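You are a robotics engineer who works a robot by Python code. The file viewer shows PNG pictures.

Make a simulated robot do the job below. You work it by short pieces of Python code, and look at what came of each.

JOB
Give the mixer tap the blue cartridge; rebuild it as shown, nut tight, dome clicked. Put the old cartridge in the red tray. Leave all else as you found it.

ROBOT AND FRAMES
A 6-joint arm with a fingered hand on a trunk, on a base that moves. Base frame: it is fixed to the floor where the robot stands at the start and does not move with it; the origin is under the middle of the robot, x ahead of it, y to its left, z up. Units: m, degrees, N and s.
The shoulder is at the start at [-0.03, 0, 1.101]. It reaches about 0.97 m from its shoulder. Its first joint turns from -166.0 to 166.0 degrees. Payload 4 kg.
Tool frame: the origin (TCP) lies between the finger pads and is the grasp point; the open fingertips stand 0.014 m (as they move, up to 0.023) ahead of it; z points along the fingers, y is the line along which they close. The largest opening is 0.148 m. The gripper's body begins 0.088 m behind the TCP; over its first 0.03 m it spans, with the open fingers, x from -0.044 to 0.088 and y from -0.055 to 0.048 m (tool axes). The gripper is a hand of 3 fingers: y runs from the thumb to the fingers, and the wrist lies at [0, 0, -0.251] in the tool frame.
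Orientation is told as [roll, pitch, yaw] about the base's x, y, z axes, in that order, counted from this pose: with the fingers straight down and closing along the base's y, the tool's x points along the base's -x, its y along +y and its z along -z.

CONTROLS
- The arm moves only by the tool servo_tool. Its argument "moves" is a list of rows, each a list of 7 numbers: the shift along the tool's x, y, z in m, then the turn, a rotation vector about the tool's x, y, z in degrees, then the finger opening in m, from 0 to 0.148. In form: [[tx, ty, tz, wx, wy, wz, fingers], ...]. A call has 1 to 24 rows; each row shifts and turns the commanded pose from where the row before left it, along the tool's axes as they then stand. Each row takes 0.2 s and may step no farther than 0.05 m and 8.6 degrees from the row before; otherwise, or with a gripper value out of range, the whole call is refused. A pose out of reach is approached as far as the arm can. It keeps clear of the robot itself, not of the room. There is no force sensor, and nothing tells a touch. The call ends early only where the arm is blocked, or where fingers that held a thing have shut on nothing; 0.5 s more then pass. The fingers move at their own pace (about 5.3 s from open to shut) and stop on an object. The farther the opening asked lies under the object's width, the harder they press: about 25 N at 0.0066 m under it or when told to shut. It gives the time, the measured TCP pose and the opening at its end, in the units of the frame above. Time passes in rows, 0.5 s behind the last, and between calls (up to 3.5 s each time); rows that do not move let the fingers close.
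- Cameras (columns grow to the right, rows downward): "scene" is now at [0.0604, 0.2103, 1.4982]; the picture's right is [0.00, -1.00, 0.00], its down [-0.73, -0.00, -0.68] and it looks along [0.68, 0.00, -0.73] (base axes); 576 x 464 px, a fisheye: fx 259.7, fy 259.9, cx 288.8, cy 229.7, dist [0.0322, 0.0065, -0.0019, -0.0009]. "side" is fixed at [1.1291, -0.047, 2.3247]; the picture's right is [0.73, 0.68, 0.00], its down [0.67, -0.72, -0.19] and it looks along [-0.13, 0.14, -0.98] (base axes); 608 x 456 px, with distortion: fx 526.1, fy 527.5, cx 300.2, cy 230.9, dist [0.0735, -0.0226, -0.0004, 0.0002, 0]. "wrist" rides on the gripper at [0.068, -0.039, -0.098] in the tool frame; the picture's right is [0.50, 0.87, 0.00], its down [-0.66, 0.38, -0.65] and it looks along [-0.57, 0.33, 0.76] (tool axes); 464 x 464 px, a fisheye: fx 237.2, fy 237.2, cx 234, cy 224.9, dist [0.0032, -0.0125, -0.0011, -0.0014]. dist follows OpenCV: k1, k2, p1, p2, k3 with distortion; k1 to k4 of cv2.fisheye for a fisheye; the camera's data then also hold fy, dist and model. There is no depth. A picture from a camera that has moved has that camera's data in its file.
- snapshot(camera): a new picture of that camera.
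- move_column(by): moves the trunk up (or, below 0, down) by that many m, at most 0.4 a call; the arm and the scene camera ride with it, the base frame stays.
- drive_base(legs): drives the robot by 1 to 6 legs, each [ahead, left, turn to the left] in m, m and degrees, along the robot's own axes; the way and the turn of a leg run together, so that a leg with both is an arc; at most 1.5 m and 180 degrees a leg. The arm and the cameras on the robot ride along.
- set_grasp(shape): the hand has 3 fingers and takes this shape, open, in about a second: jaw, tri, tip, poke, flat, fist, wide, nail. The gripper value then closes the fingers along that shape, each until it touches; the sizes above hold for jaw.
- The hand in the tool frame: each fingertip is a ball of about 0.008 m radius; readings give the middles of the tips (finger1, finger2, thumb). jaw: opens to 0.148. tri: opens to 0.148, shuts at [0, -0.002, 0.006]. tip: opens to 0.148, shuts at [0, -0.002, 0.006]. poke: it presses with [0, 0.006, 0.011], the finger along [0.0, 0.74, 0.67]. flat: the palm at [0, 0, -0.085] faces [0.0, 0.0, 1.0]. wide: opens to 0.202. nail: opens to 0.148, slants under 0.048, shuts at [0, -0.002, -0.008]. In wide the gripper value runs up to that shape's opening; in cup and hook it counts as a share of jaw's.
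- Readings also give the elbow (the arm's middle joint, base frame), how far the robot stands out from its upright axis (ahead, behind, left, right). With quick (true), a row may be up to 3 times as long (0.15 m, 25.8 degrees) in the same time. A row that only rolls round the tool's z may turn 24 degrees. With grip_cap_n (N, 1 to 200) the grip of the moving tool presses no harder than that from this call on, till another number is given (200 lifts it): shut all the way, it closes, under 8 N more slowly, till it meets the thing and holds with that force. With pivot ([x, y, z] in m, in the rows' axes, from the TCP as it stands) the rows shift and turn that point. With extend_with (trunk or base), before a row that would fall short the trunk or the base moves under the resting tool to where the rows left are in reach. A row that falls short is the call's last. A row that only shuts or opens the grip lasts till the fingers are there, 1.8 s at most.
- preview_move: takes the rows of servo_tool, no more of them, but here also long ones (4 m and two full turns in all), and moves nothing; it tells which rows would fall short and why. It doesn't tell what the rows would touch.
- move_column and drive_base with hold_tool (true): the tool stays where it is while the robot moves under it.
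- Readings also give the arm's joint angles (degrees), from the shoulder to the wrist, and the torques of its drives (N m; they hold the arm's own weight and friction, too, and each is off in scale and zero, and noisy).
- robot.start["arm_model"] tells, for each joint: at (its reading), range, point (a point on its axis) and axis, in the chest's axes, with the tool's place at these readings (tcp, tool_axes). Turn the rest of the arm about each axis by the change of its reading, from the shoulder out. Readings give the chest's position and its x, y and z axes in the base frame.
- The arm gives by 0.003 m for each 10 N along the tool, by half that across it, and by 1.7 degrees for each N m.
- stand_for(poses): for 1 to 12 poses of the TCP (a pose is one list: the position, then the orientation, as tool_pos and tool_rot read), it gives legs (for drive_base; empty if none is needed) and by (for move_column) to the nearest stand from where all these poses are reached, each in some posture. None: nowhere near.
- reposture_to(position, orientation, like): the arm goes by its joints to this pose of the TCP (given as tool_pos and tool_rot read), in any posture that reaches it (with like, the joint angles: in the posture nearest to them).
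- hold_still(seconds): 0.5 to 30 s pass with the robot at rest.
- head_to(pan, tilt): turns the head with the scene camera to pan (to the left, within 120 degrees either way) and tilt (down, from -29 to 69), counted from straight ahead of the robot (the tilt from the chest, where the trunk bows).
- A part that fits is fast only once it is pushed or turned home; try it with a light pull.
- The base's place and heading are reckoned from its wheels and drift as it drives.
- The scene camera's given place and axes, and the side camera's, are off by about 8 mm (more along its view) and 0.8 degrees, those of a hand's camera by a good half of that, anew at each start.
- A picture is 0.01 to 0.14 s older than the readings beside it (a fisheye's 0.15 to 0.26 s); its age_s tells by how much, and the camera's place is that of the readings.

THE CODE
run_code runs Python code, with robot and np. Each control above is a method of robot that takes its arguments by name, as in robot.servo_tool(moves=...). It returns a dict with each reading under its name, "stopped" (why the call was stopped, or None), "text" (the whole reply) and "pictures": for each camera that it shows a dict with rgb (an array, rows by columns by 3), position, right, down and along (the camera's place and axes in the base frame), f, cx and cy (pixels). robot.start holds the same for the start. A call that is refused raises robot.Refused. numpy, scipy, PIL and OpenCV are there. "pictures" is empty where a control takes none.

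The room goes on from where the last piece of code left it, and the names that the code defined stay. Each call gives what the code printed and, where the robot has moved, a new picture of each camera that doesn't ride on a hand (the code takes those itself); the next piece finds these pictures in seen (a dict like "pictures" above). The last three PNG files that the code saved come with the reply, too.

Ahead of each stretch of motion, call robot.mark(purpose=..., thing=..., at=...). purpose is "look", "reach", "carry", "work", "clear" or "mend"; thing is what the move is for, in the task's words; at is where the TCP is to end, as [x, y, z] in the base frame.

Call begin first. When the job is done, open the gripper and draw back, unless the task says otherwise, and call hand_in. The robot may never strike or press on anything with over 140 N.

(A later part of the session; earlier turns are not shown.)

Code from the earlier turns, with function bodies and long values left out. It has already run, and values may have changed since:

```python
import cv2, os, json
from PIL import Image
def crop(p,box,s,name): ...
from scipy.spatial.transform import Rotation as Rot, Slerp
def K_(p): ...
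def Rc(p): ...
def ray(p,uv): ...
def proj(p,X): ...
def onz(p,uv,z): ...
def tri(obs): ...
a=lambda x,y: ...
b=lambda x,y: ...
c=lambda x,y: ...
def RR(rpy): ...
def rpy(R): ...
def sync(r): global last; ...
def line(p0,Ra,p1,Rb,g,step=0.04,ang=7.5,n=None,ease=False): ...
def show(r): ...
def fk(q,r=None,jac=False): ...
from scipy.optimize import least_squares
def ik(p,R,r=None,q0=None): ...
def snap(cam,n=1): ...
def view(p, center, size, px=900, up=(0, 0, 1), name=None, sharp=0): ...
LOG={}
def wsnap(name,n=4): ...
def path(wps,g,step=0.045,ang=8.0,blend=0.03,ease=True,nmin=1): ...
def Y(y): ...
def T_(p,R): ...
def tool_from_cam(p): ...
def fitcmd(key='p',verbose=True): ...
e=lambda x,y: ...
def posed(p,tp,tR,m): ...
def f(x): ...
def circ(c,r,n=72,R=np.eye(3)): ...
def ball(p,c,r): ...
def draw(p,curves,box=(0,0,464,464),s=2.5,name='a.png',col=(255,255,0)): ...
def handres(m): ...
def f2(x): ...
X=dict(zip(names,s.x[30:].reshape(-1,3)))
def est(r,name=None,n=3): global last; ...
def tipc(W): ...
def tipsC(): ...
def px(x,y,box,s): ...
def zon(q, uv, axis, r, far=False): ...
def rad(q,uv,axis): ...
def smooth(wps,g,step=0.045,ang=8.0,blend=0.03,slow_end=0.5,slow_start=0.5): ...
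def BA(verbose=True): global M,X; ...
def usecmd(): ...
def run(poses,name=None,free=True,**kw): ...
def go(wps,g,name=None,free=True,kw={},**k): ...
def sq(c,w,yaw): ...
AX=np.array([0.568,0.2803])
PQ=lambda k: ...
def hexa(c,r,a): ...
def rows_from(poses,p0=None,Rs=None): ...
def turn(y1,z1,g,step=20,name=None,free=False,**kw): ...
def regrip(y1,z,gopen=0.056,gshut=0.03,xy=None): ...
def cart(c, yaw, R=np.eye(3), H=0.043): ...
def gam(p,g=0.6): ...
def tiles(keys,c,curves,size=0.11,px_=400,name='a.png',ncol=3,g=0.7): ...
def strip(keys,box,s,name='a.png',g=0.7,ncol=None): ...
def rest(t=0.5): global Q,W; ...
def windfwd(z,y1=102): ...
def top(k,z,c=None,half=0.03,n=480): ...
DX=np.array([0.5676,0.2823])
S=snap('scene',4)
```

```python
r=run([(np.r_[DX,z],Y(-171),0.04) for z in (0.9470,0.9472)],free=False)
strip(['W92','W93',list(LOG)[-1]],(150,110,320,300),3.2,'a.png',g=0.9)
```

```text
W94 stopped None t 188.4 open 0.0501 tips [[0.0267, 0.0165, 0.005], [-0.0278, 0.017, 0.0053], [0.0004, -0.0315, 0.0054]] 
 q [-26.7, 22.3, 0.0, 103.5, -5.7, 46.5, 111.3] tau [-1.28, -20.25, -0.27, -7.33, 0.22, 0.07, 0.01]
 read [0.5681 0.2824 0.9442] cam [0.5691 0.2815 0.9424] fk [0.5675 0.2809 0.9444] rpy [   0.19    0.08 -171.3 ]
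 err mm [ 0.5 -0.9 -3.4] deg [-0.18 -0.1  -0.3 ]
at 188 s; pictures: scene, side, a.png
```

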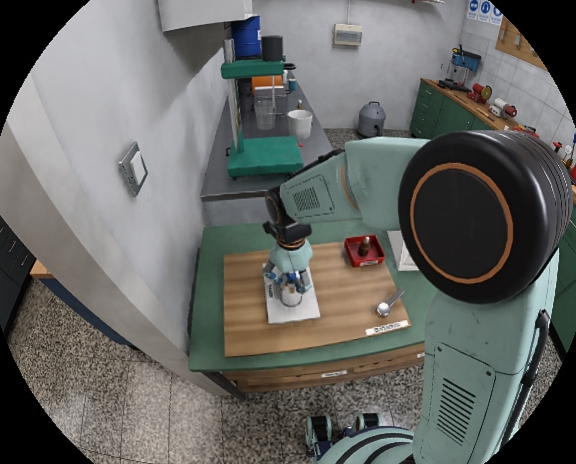

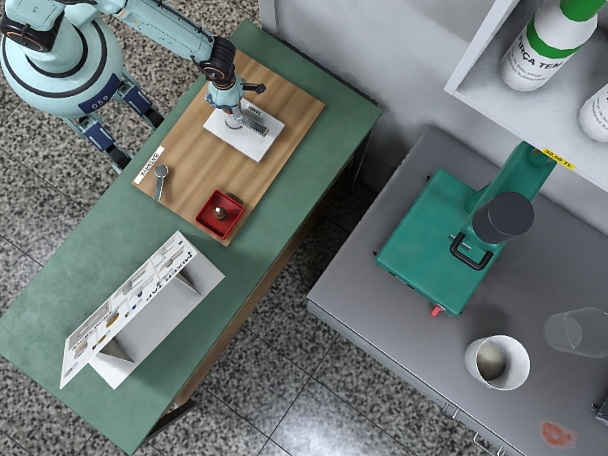

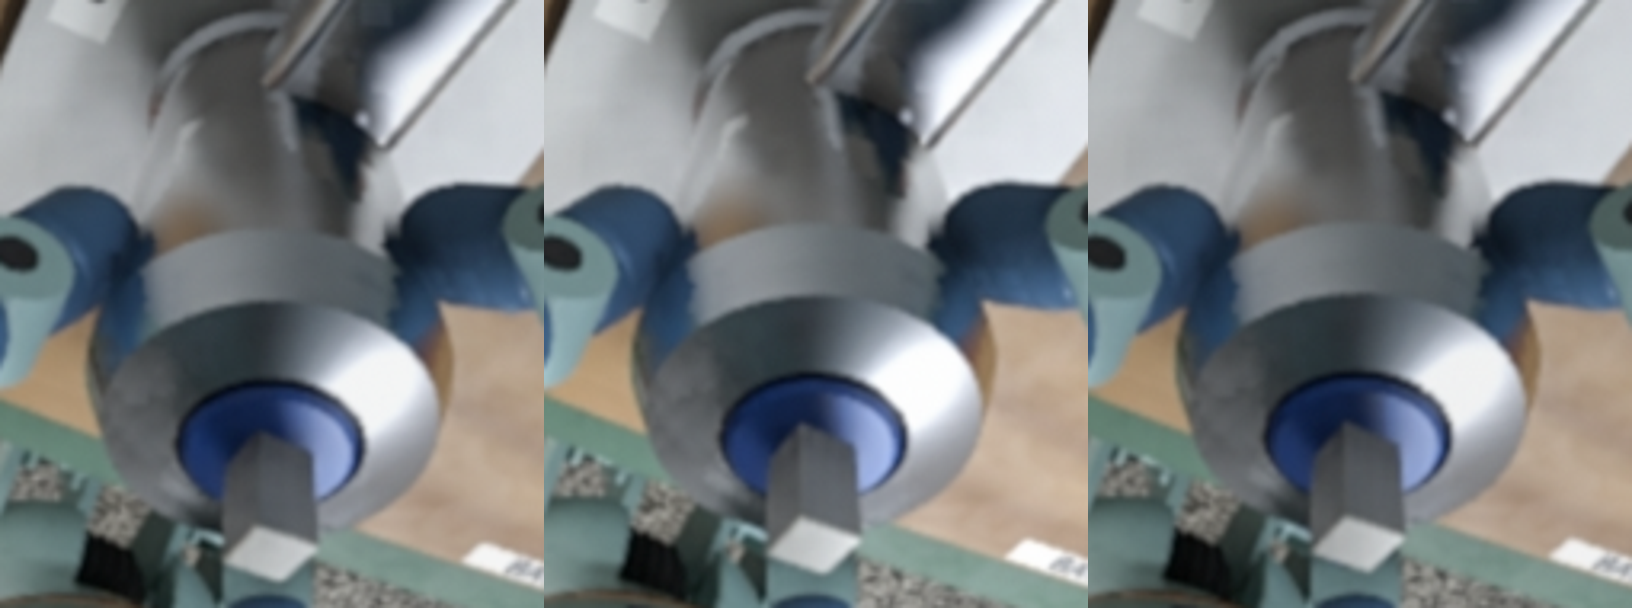

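```python
robot.mark(purpose='clear',thing='dome',at=[*DX,1.02])
r=run([(np.r_[DX,0.9435],Y(-171),0.04),(np.r_[DX,0.9435],Y(-171),0.066)]);kd=list(LOG)[-1]
PL=np.array([0.523,0.0212])
robot.mark(purpose='reach',thing='tap lever',at=[*PL,0.849])
r=go([([*DX,1.028],-171),([0.535,0.09,1.0],-150),([*PL,0.91],-141.2),([*PL,0.8492],-141.2)],0.066,blend=[0.02,0.04,0.03],slow_start=[0.3],slow_end=[0.5,0.2,0.03])
strip(['W11',kd],(150,110,320,300),4,'b.png',g=0.9)
strip(['W5','W8','W9',list(LOG)[-1]],(150,140,370,310),3.3,'a.png',g=0.9,ncol=2)
```

```text
W95 stopped None t 189.7 open 0.0677 tips [[0.036, 0.0197, 0.0054], [-0.0356, 0.0204, 0.0051], [-0.0007, -0.0414, 0.0058]] 
 q [-26.7, 22.4, 0.0, 103.7, -5.6, 46.1, 111.3] tau [-1.09, -17.06, -0.18, -5.72, 0.04, -0.08, 0.03]
 read [0.5675 0.2806 0.9416] cam [0.5677 0.2815 0.9421] fk [0.5671 0.2813 0.9426] rpy [   0.11    0.1  -171.28]
 err mm [-0.2 -1.1 -1.3] deg [-0.09 -0.12 -0.28]
W96 stopped None t 192.8 open 0.0674 tips [[0.036, 0.0197, 0.0054], [-0.0358, 0.0214, 0.0062], [-0.0007, -0.0414, 0.0058]] 
 q [6.4, 23.3, 0.0, 123.8, 1.8, 24.3, 43.0] tau [0.22, -15.13, -0.08, -3.67, 0.04, -0.12, 0.03]
 read [0.5228 0.0202 0.8475] cam [0.5214 0.0209 0.848 ] fk [0.5214 0.0205 0.8486] rpy [   0.13   -0.25 -141.3 ]
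 err mm [-1.2 -0.7 -1. ] deg [-0.26  0.12 -0.1 ]
at 193 s; pictures: scene, side, b.png, a.png
```

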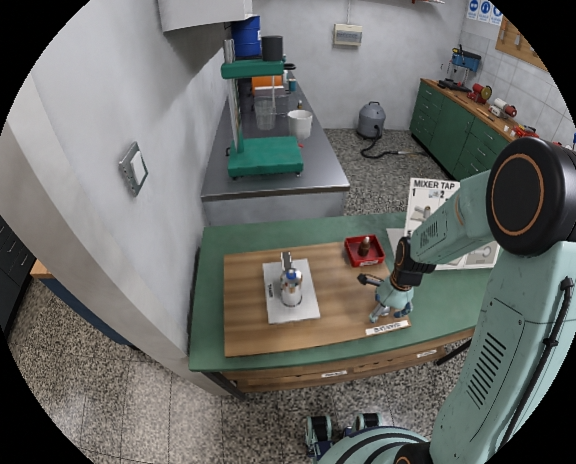

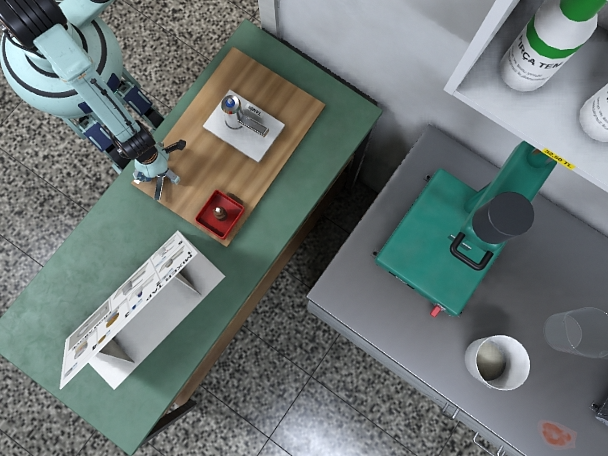

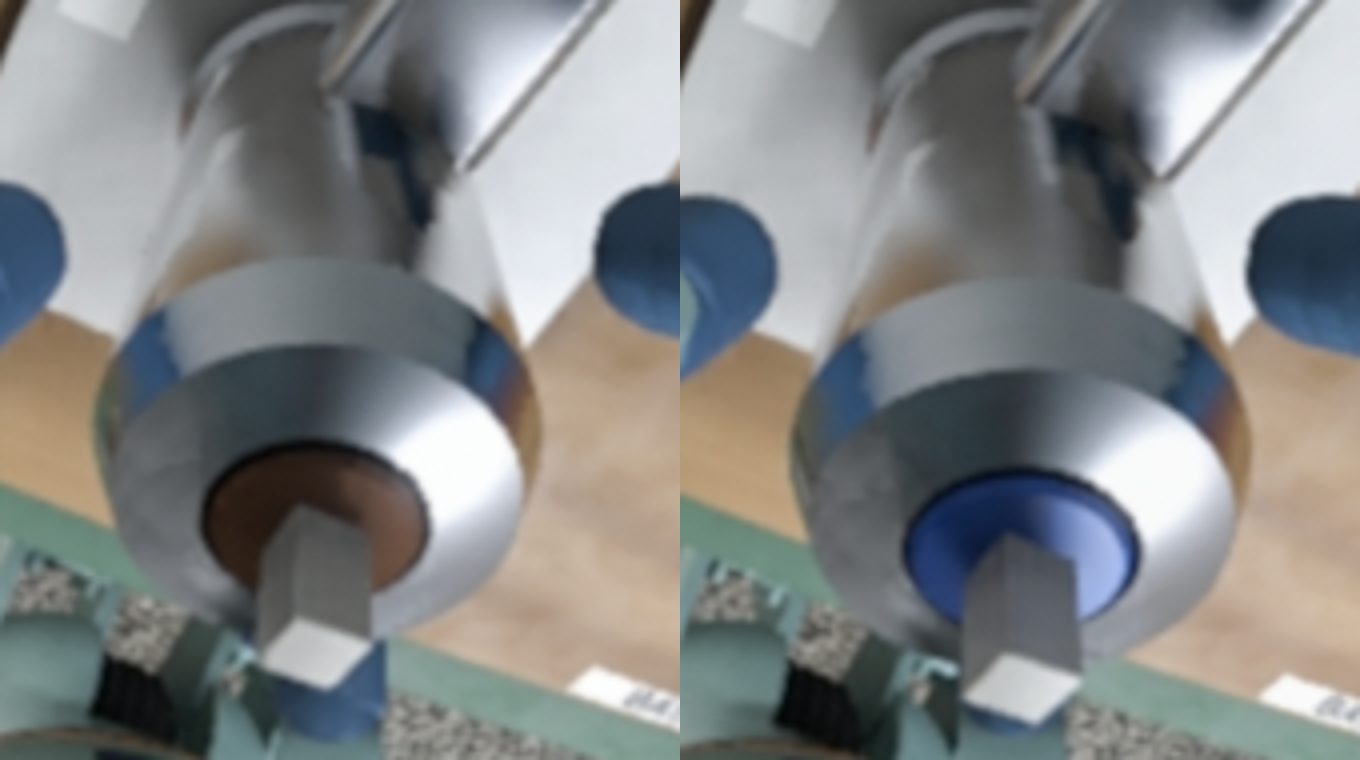

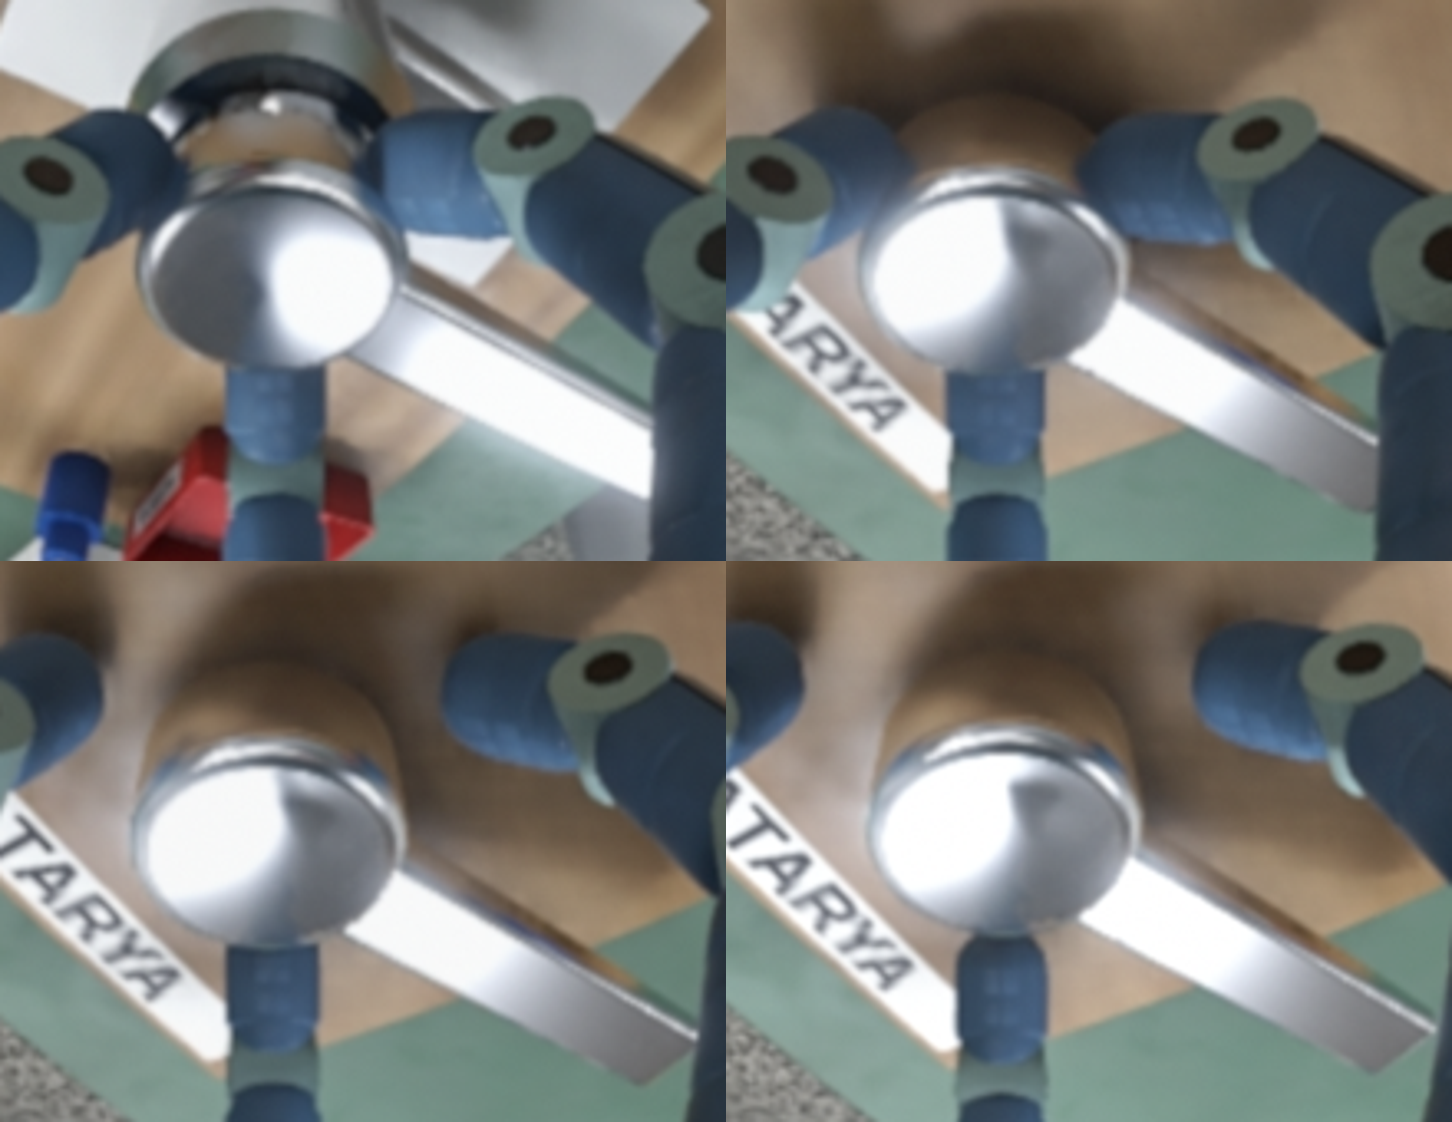

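```python
t=np.r_[PL+[0.0012,0.0],0.8499]
r=run([(t,Y(-141.2),0.055),(t,Y(-141.2),0.028)],free=False);k0=list(LOG)[-1];print(tipc(W))
assert 0.035<r['opening']<0.044
LX=np.array([0.5678,0.2810])
robot.mark(purpose='carry',thing='tap lever',at=[*LX,0.983])
r=go([([*t[:2],0.93],-141.2),([0.555,0.19,1.035],-101),([*LX,1.03],-81.2),([*LX,1.003],-81.2)],0.028,blend=[0.03,0.04,0.012],slow_start=[0.3],slow_end=[0.5,0.2,0.03])
strip(['W5','W6',k0,list(LOG)[-1]],(150,120,370,310),3.3,'a.png',g=0.9,ncol=2)
```

```text
W97 stopped None t 194.1 open 0.0395 tips [[0.0223, 0.0126, 0.0038], [-0.0213, 0.0134, 0.0039], [0.0001, -0.0249, 0.0048]] 
 q [6.4, 23.3, 0.0, 123.6, 1.8, 24.5, 43.0] tau [0.05, -15.93, -0.44, -3.98, -0.02, -0.02, -0.01]
 read [0.524  0.021  0.8499] cam [0.5233 0.0203 0.8473] fk [0.5225 0.0204 0.8492] rpy [   0.14   -0.25 -141.29]
 err mm [-1.1 -0.6 -1. ] deg [-0.27  0.11 -0.09]
(array([0.5235, 0.0204]), np.float64(0.02522186015020233), array([0.845 , 0.8451, 0.844 ]))
W98 stopped None t 197.0 open 0.0395 tips [[0.0222, 0.0111, 0.0048], [-0.0213, 0.0134, 0.0039], [0.0001, -0.0249, 0.0048]] 
 q [-27.2, 17.6, 0.0, 100.2, -5.1, 54.7, 21.0] tau [-0.65, -17.01, 0.06, -6.22, 0.06, -0.11, 0.0]
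 read [0.5675 0.2812 1.0019] cam [0.5678 0.2812 1.001 ] fk [0.5676 0.2811 1.0021] rpy [ -0.13  -0.23 -81.4 ]
 err mm [-0.2  0.2 -1.2] deg [-0.25  0.09 -0.2 ]
at 197 s; pictures: scene, side, a.png
```

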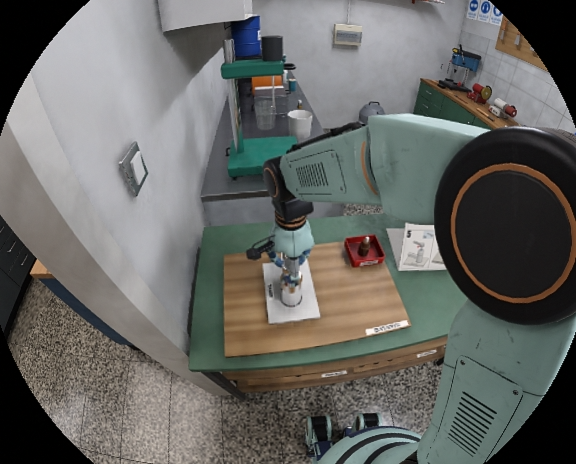

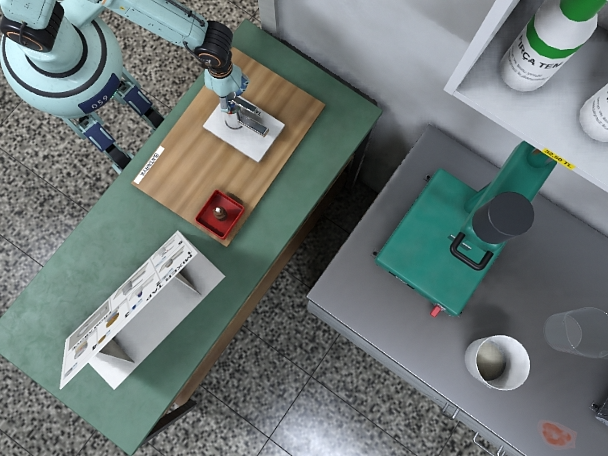

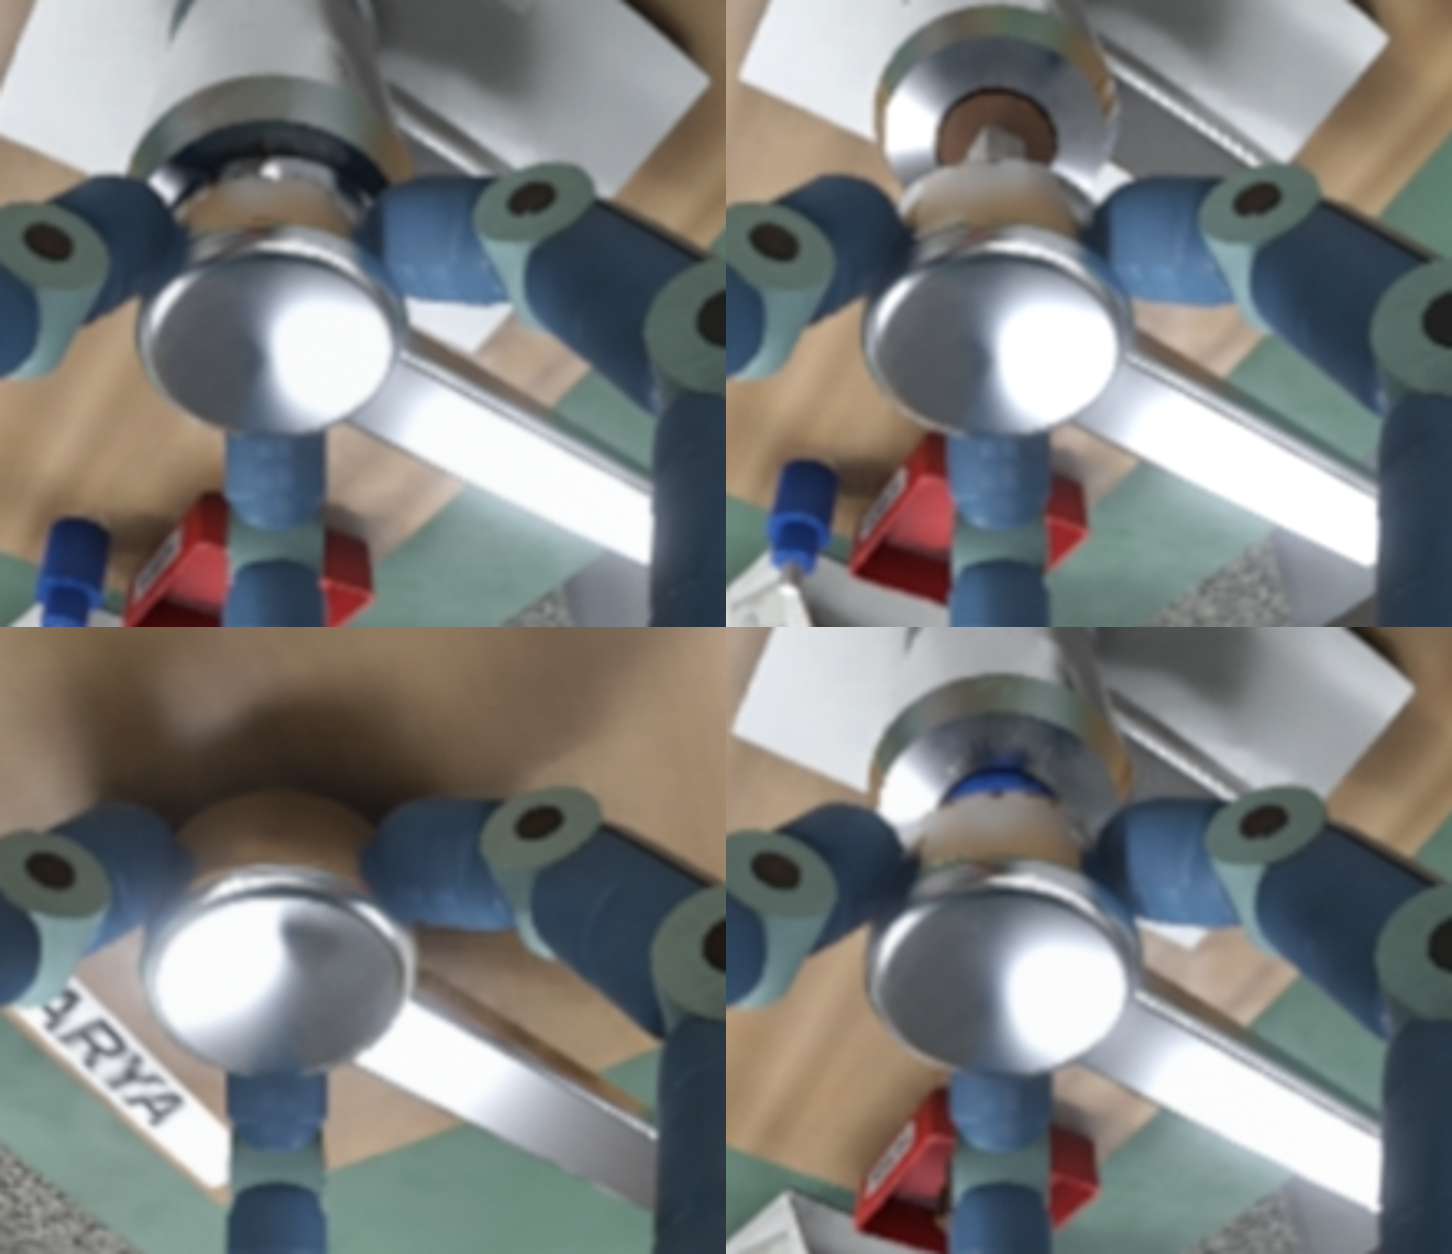

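```python
LX=np.array([0.5678,0.2806])
r=run([(np.r_[LX,z],Y(-80.4),0.028) for z in (1.000,0.9975,0.9963,0.9962)],free=False);print(tipc(W))
draw(gam(Q,0.9),[circ([*AX,0.9630],0.0128),circ([*AX,0.9505],0.027),circ([*AX,W['mp'][2]-0.014],0.02),circ([*AX,W['mp'][2]+0.005],0.02)],(160,110,310,280),6,'b.png')
q=PQ('W5');draw(gam(q,0.9),[circ([*AX,0.9505],0.027),circ([*AX,q['mp'][2]-0.016],0.02),circ([*AX,q['mp'][2]+0.003],0.02)],(160,110,310,280),6,'a.png')
```

```text
W99 stopped None t 197.9 open 0.0395 tips [[0.0222, 0.0111, 0.0048], [-0.0213, 0.0134, 0.0039], [0.0001, -0.0249, 0.0048]] 
 q [-27.0, 18.1, 0.0, 100.6, -5.1, 53.8, 20.0] tau [-1.22, -17.21, -0.05, -5.96, -0.01, -0.03, 0.06]
 read [0.5691 0.2816 0.9945] cam [0.5686 0.2808 0.9949] fk [0.5681 0.2801 0.9956] rpy [ -0.14  -0.22 -80.59]
 err mm [ 0.7  0.1 -1.1] deg [-0.24  0.11 -0.19]
(array([0.5686, 0.2805]), np.float64(0.024965184534770705), array([0.9902, 0.9913, 0.9904]))
at 198 s; pictures: scene, side, b.png, a.png
```

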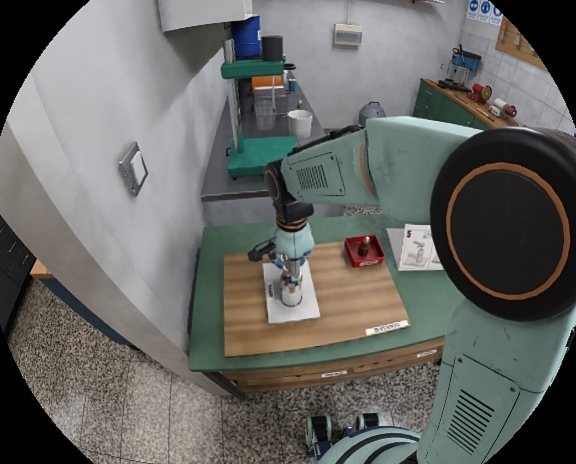

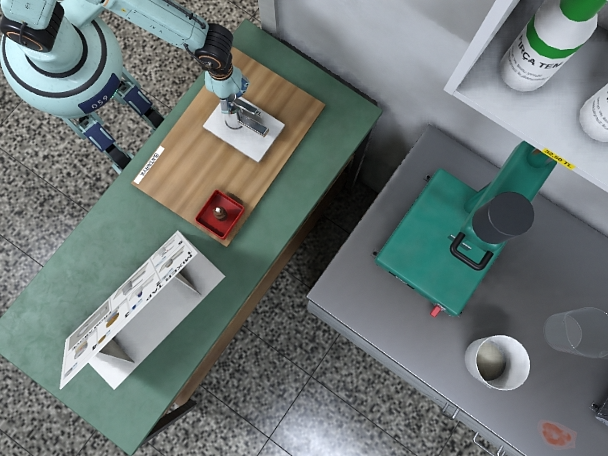

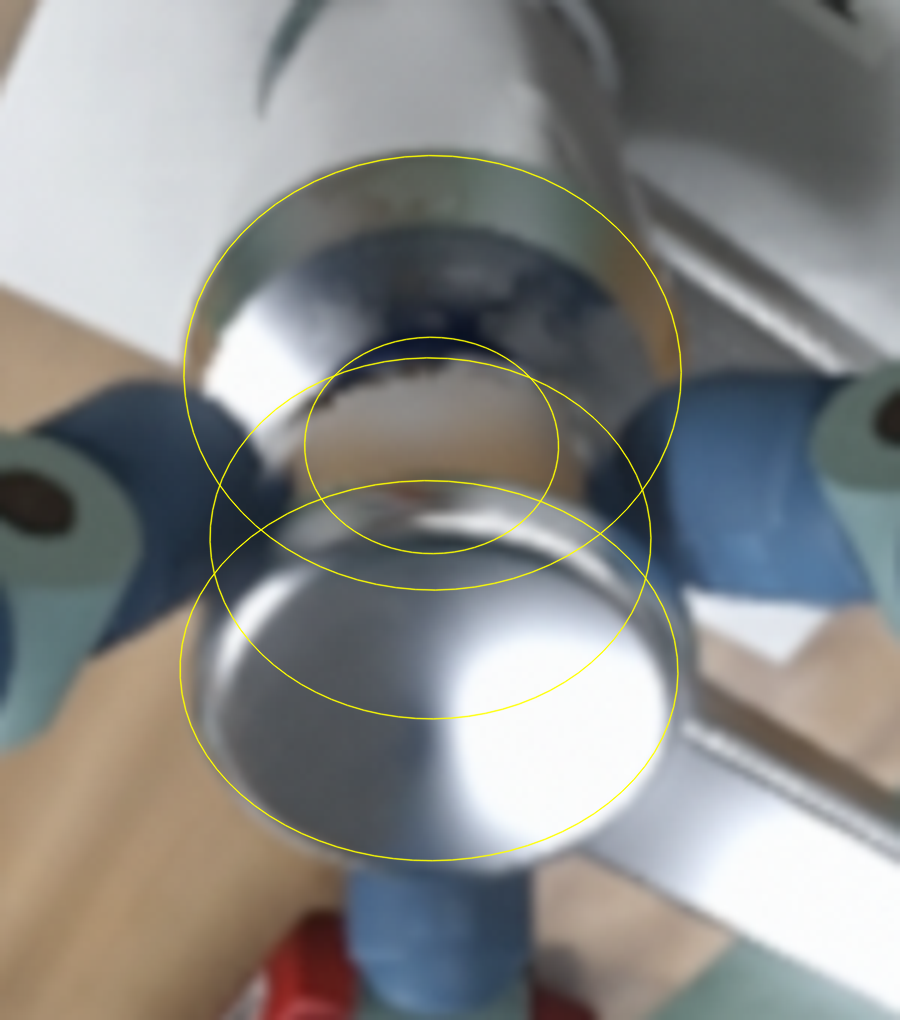

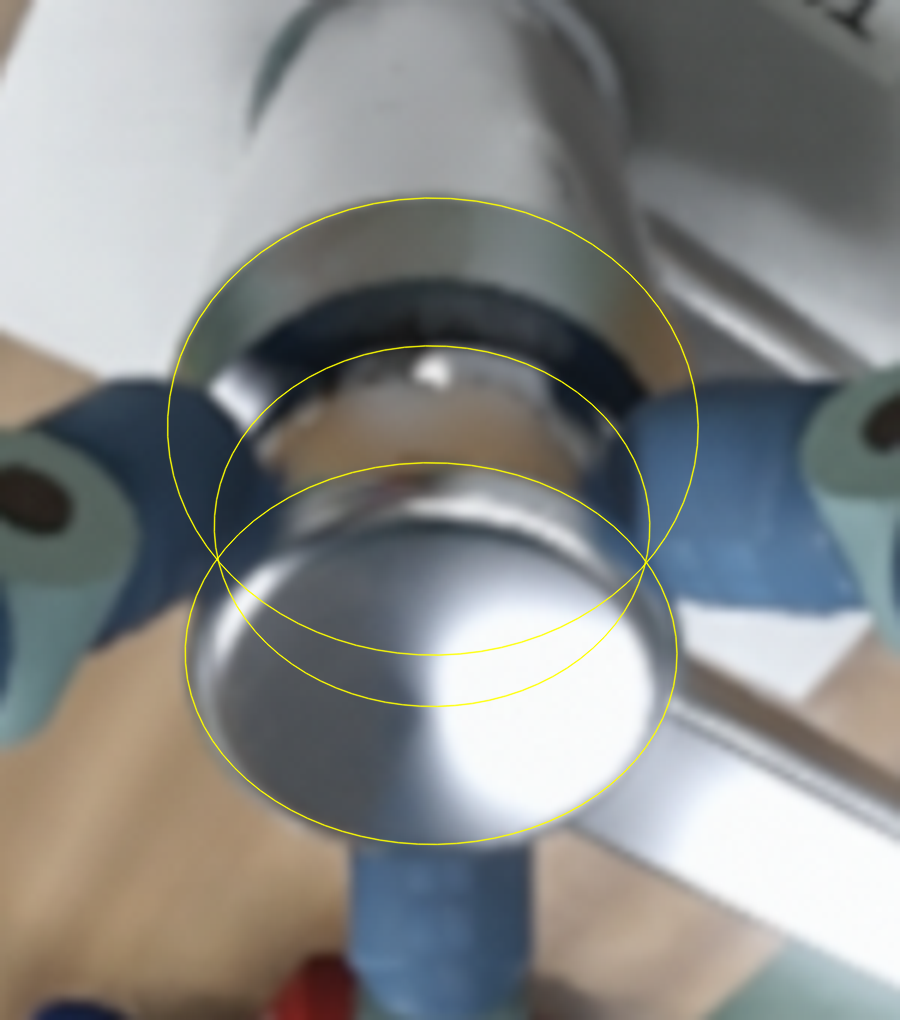

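```python
LX=np.array([0.5673,0.2803])
r=run([(np.r_[LX,z],Y(-80.4),0.028) for z in (0.9955,0.994,0.992,0.990,0.988,0.986,0.9858)],free=False);print(tipc(W))
strip(['W5',list(LOG)[-1]],(150,120,370,310),3.6,'a.png',g=0.9)
```

```text
W100 stopped None t 199.8 open 0.0391 tips [[0.0222, 0.0111, 0.0048], [-0.0225, 0.0117, 0.0049], [0.0001, -0.0249, 0.0048]] 
 q [-26.8, 18.9, 0.0, 101.3, -5.2, 52.4, 20.0] tau [-1.44, -17.26, -0.22, -6.24, -0.16, -0.39, 0.09]
 read [0.5685 0.2804 0.9849] cam [0.5677 0.2794 0.9852] fk [0.5679 0.2789 0.9849] rpy [ -0.2   -0.27 -80.59]
 err mm [ 0.7 -0.9 -0.8] deg [-0.3   0.15 -0.19]
(array([0.5682, 0.2791]), np.float64(0.025032900350465143), array([0.98  , 0.9801, 0.9803]))
at 200 s; pictures: scene, side, a.png
```

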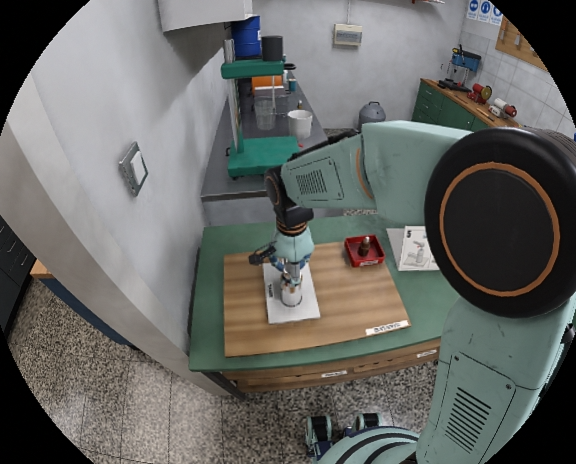

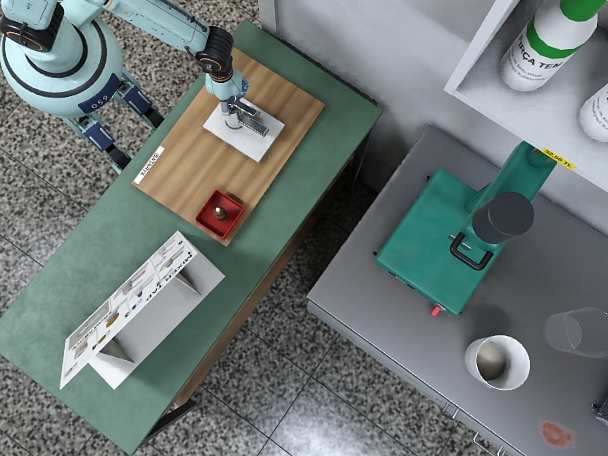

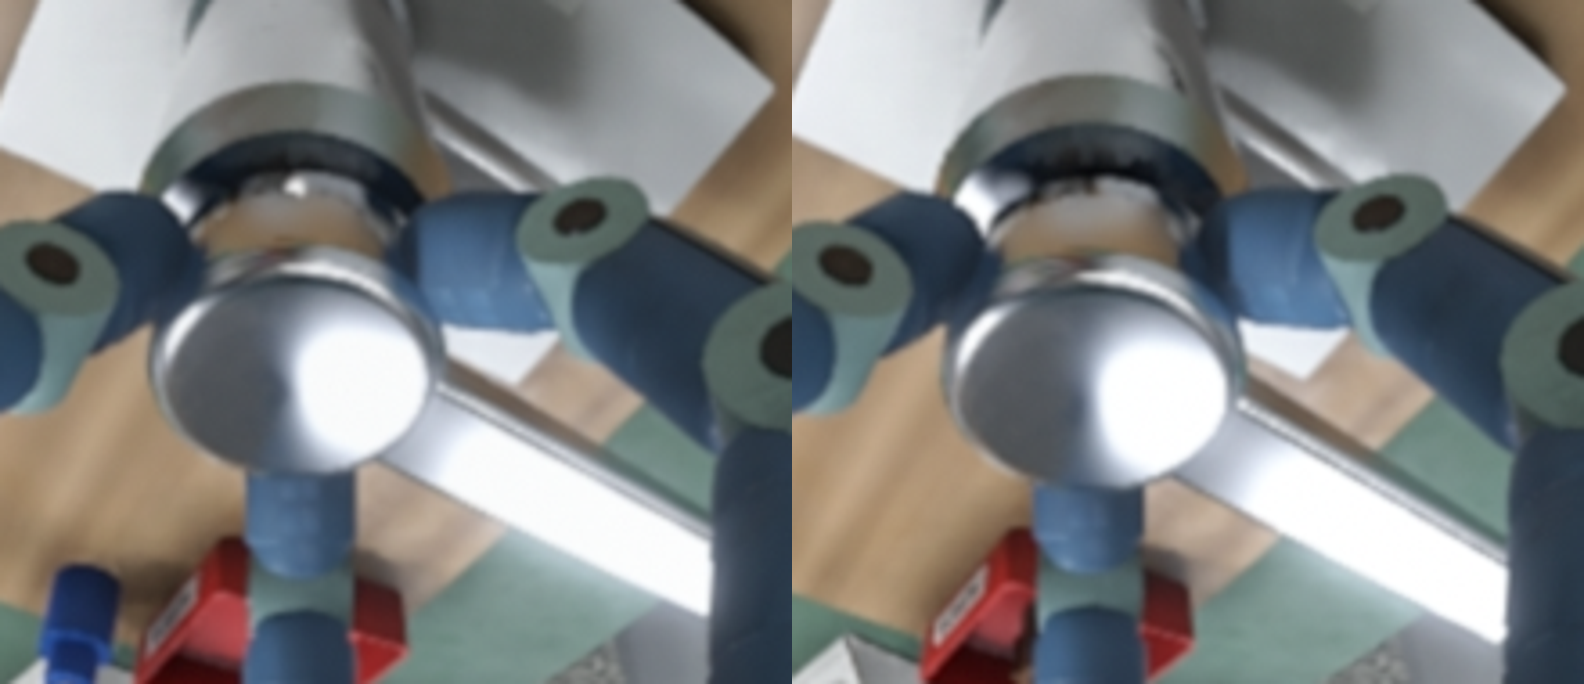

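```python
LX=np.array([0.5674,0.2806])
robot.mark(purpose='work',thing='tap lever',at=[*LX,0.981])
r=run([(np.r_[LX,z],Y(-80.4),0.028) for z in (0.9835,0.981,0.9785,0.976,0.9742,0.974)],free=False);print(tipc(W))
strip(['W5',list(LOG)[-1]],(150,120,370,310),3.6,'a.png',g=0.9)
```

```text
W101 stopped None t 201.1 open 0.0399 tips [[0.0222, 0.0111, 0.0048], [-0.0225, 0.0117, 0.0049], [0.0001, -0.0249, 0.0048]] 
 q [-26.9, 19.6, 0.0, 101.5, -5.3, 51.4, 20.1] tau [-0.28, -10.89, -0.26, -3.53, 0.01, -0.34, 0.01]
 read [0.5687 0.2803 0.9777] cam [0.5676 0.2806 0.9776] fk [0.5686 0.2807 0.9778] rpy [ -0.08  -0.22 -80.57]
 err mm [ 1.  -0.   3.7] deg [-0.23  0.04 -0.17]
(array([0.5686, 0.2803]), np.float64(0.025033012756852692), array([0.9728, 0.9729, 0.973 ]))
at 201 s; pictures: scene, side, a.png
```

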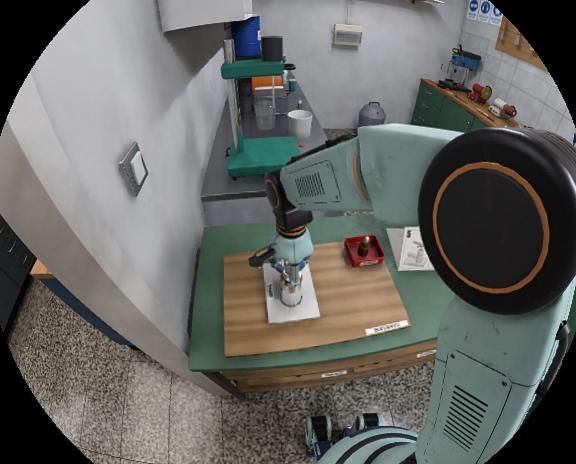

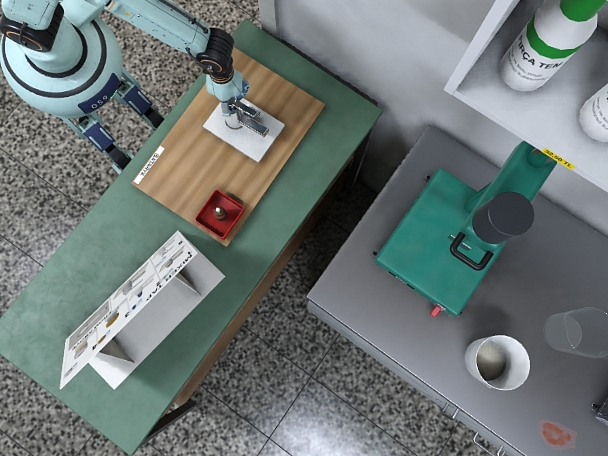

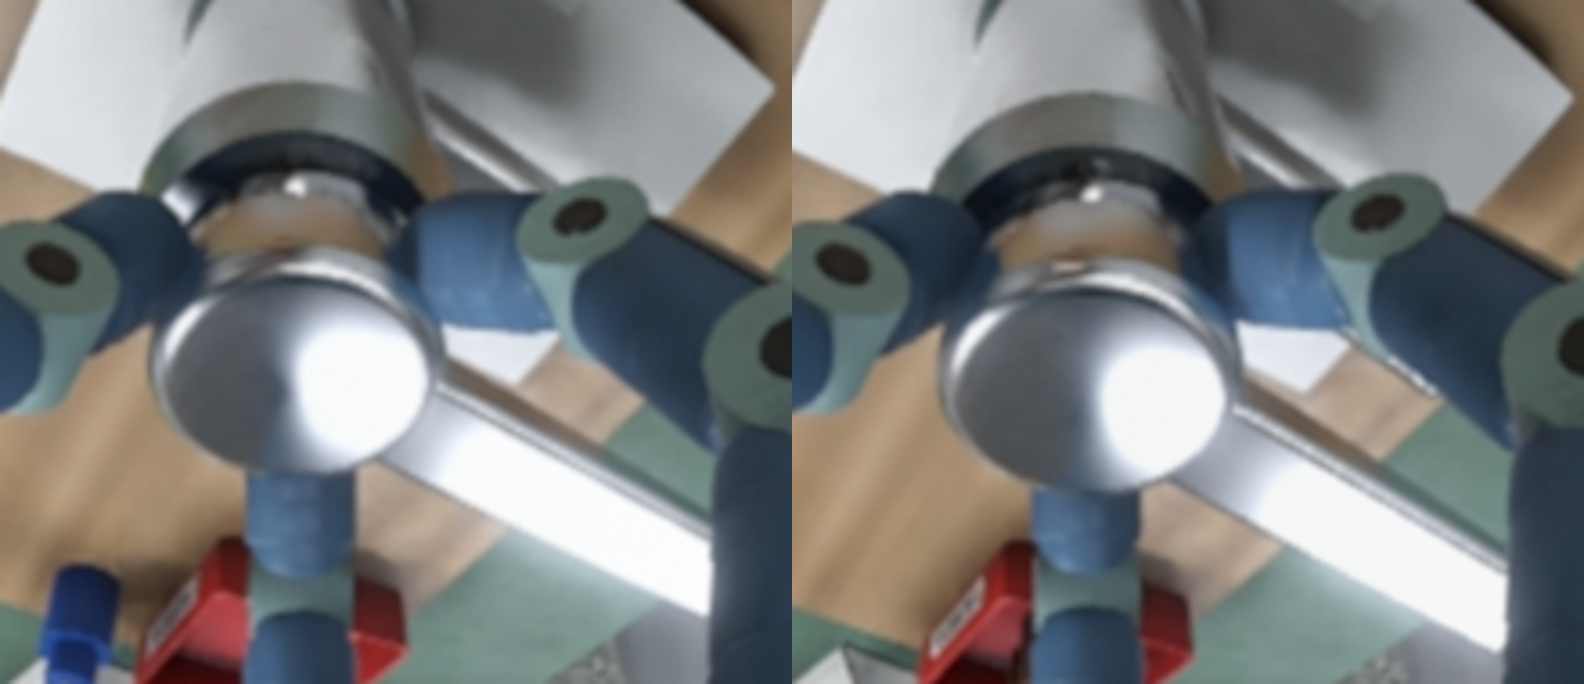

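```python
r=run([(np.r_[LX,z],Y(-80.4),0.028) for z in (0.9775,0.9805,0.9820,0.9822)],free=False);print(tipc(W))
strip(['W5','W101',list(LOG)[-1]],(170,120,320,290),3.6,'a.png',g=0.9)
```

```text
W102 stopped None t 202.4 open 0.0403 tips [[0.0222, 0.0111, 0.0042], [-0.0214, 0.0117, 0.005], [0.0001, -0.0249, 0.0048]] 
 q [-26.8, 19.3, 0.0, 101.3, -5.2, 52.0, 20.0] tau [-1.19, -17.4, -0.53, -6.53, -0.29, -0.47, 0.09]
 read [0.5691 0.2794 0.9815] cam [0.5692 0.2799 0.9816] fk [0.5686 0.2796 0.9814] rpy [ -0.19  -0.25 -80.6 ]
 err mm [ 1.5 -1.  -0.7] deg [-0.28  0.15 -0.2 ]
(array([0.5686, 0.2798]), np.float64(0.0246987990482887), array([0.9771, 0.9765, 0.9768]))
at 202 s; pictures: scene, side, a.png
```

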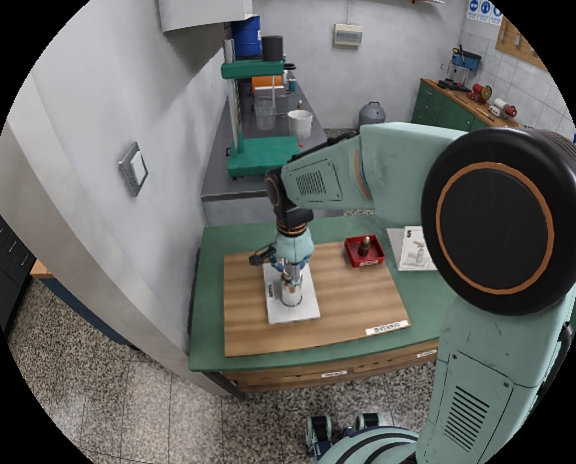

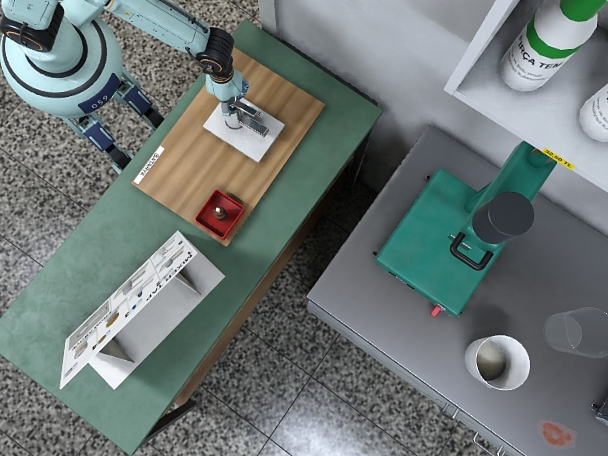

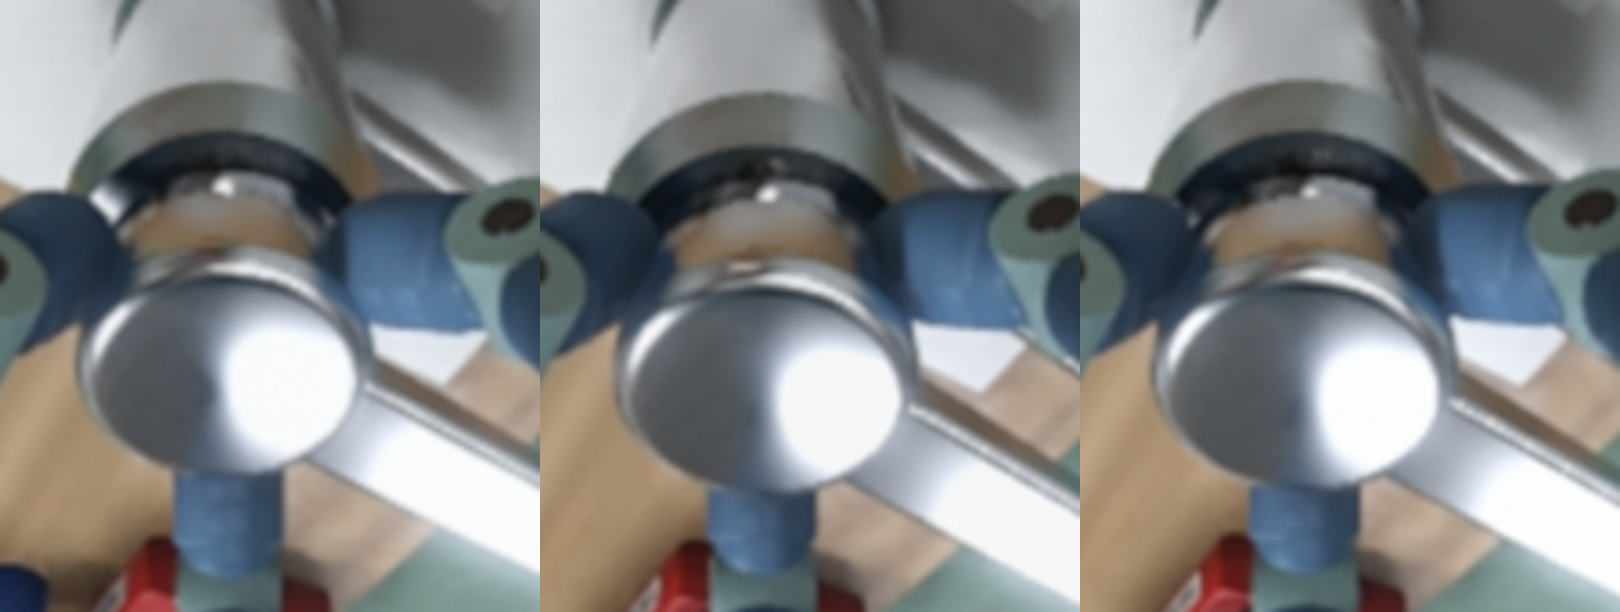

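```python
from scipy.ndimage import map_coordinates, gaussian_filter
def gray(k): 
    g=LOG[k]['rgb'].astype(float)@[0.3,0.59,0.11]; return g
# photometric refinement of each camera pose against W5 on plate (label, edges) and on the dome's circles
def edge_circle(q,g,c,r,angs,pol,rng=4):
    t=np.radians(angs);P_=np.c_[c[0]+r*np.cos(t),c[1]+r*np.sin(t),np.full(len(t),c[2])]
    P2=np.c_[c[0]+r*np.cos(t+1e-3),c[1]+r*np.sin(t+1e-3),np.full(len(t),c[2])]
    uv=proj(q,P_);d=proj(q,P2)-uv;n=np.c_[d[:,1],-d[:,0]];n/=np.linalg.norm(n,axis=1)[:,None]
    n*=np.sign(((uv-proj(q,c))*n).sum(1))[:,None]
    return edge_pts(g,uv,n,pol,rng)
def edge_pts(g,uv,n,pol,rng):
    s=np.arange(-rng,rng+.01,0.1);out=[]
    for u,m in zip(uv,n):
        pr=map_coordinates(g,[u[1]+s*m[1],u[0]+s*m[0]],order=3);d=np.gradient(pr)*10;d=np.abs(d) if pol==0 else d*pol;i=d.argmax()
        if d[i]>6 and 0<i<len(s)-1: out.append(u+s[i]*m)
    return np.array(out)
def edge_line(q,g,A,B_,ts,rng=5):
    P_=A+np.outer(ts,B_-A);uv=proj(q,P_);d=proj(q,P_+(B_-A)*1e-3)-uv;n=np.c_[d[:,1],-d[:,0]];n/=np.linalg.norm(n,axis=1)[:,None];return edge_pts(g,uv,n,0,rng)
def lever_fit(k,zh=0.9875,draw_=None):
    q=PQ(k);g=gray(k)
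    L=[(X['pnr'],X['pnl'],np.linspace(.1,.9,20)),(X['pnl'],X['pfl'],np.r_[np.linspace(.05,.3,8),np.linspace(.8,.97,8)]),(X['pfl'],X['pfr'],np.linspace(.04,.35,10))]
    E=[edge_line(q,g,*l) for l in L]
    Ed=edge_circle(q,g,np.r_[AX,0.9505],0.027,np.arange(115,185,4),1,3)
    Ed2=edge_circle(q,g,np.r_[AX,0.9622],0.0228,np.arange(95,160,4),1,3)
    Eh=edge_circle(q,g,np.r_[AX,zh],0.0195,np.r_[np.arange(-110,-78,4),np.arange(-66,-36,4)],0,4)
    def cam(x):
        c=dict(q);c['position']=q['position']+x[:3];R=Rot.from_rotvec(x[3:6]).as_matrix()@Rc(q);c['right'],c['down'],c['along']=R.T;return c
    def f(x):
        c=cam(x);o=[x[:3]/0.003,x[3:6]/0.001]
        for (A,B_,_),e_ in zip(L,E):
            d=(B_-A)[:2]/np.linalg.norm((B_-A)[:2]);P_=onz(c,e_,A[2])[:,:2]-A[:2];o.append((P_[:,0]*d[1]-P_[:,1]*d[0])/0.0004)
        for e_,z,r_ in((Ed,0.9505,0.027),(Ed2,0.9622,0.0228),(Eh,x[6],0.0195)):
            o.append((np.linalg.norm(onz(c,e_,z)[:,:2]-AX,axis=1)-r_)/0.0002)
        return np.concatenate(o)
    s=least_squares(f,np.r_[np.zeros(6),zh],x_scale=0.001,loss='soft_l1')
    print(k,'cam shift mm',(s.x[:3]*1000).round(1),'hub z',s.x[6].round(4),'cost',round(s.cost),[len(e_) for e_ in E+[Ed,Ed2,Eh]])
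    return np.vstack(E+[Ed,Ed2,Eh])
ims=[]
for k,zh in(('W4',0.9875),('W5',0.9875),('W100',0.992),('W101',0.9875),('W102',0.99)):
    pts_=lever_fit(k,zh)
    if k in('W4','W101'):
        im=cv2.resize(LOG[k]['rgb'][30:280,120:380],None,fx=3,fy=3,interpolation=cv2.INTER_CUBIC)
        for u in pts_: cv2.circle(im,(int((u[0]-120+.5)*3),int((u[1]-30+.5)*3)),1,(255,0,0),-1)
        ims.append(im)
Image.fromarray(np.hstack(ims)).save('a.png')
```

```text
W4 cam shift mm [ 0.4 -1.4 -0.2] hub z 0.9875 cost 70 [20, 16, 8, 18, 17, 16]
W5 cam shift mm [ 0.4 -1.2 -0. ] hub z 0.9879 cost 64 [20, 16, 10, 18, 17, 15]
W100 cam shift mm [ 0.3 -1.5  0.1] hub z 0.9929 cost 67 [20, 16, 10, 18, 17, 15]
W101 cam shift mm [ 0.3 -1.7  0.3] hub z 0.9862 cost 46 [20, 16, 10, 18, 17, 12]
W102 cam shift mm [ 0.2 -1.6 -0.2] hub z 0.9894 cost 55 [20, 16, 10, 18, 17, 15]
at 202 s; pictures: a.png
```

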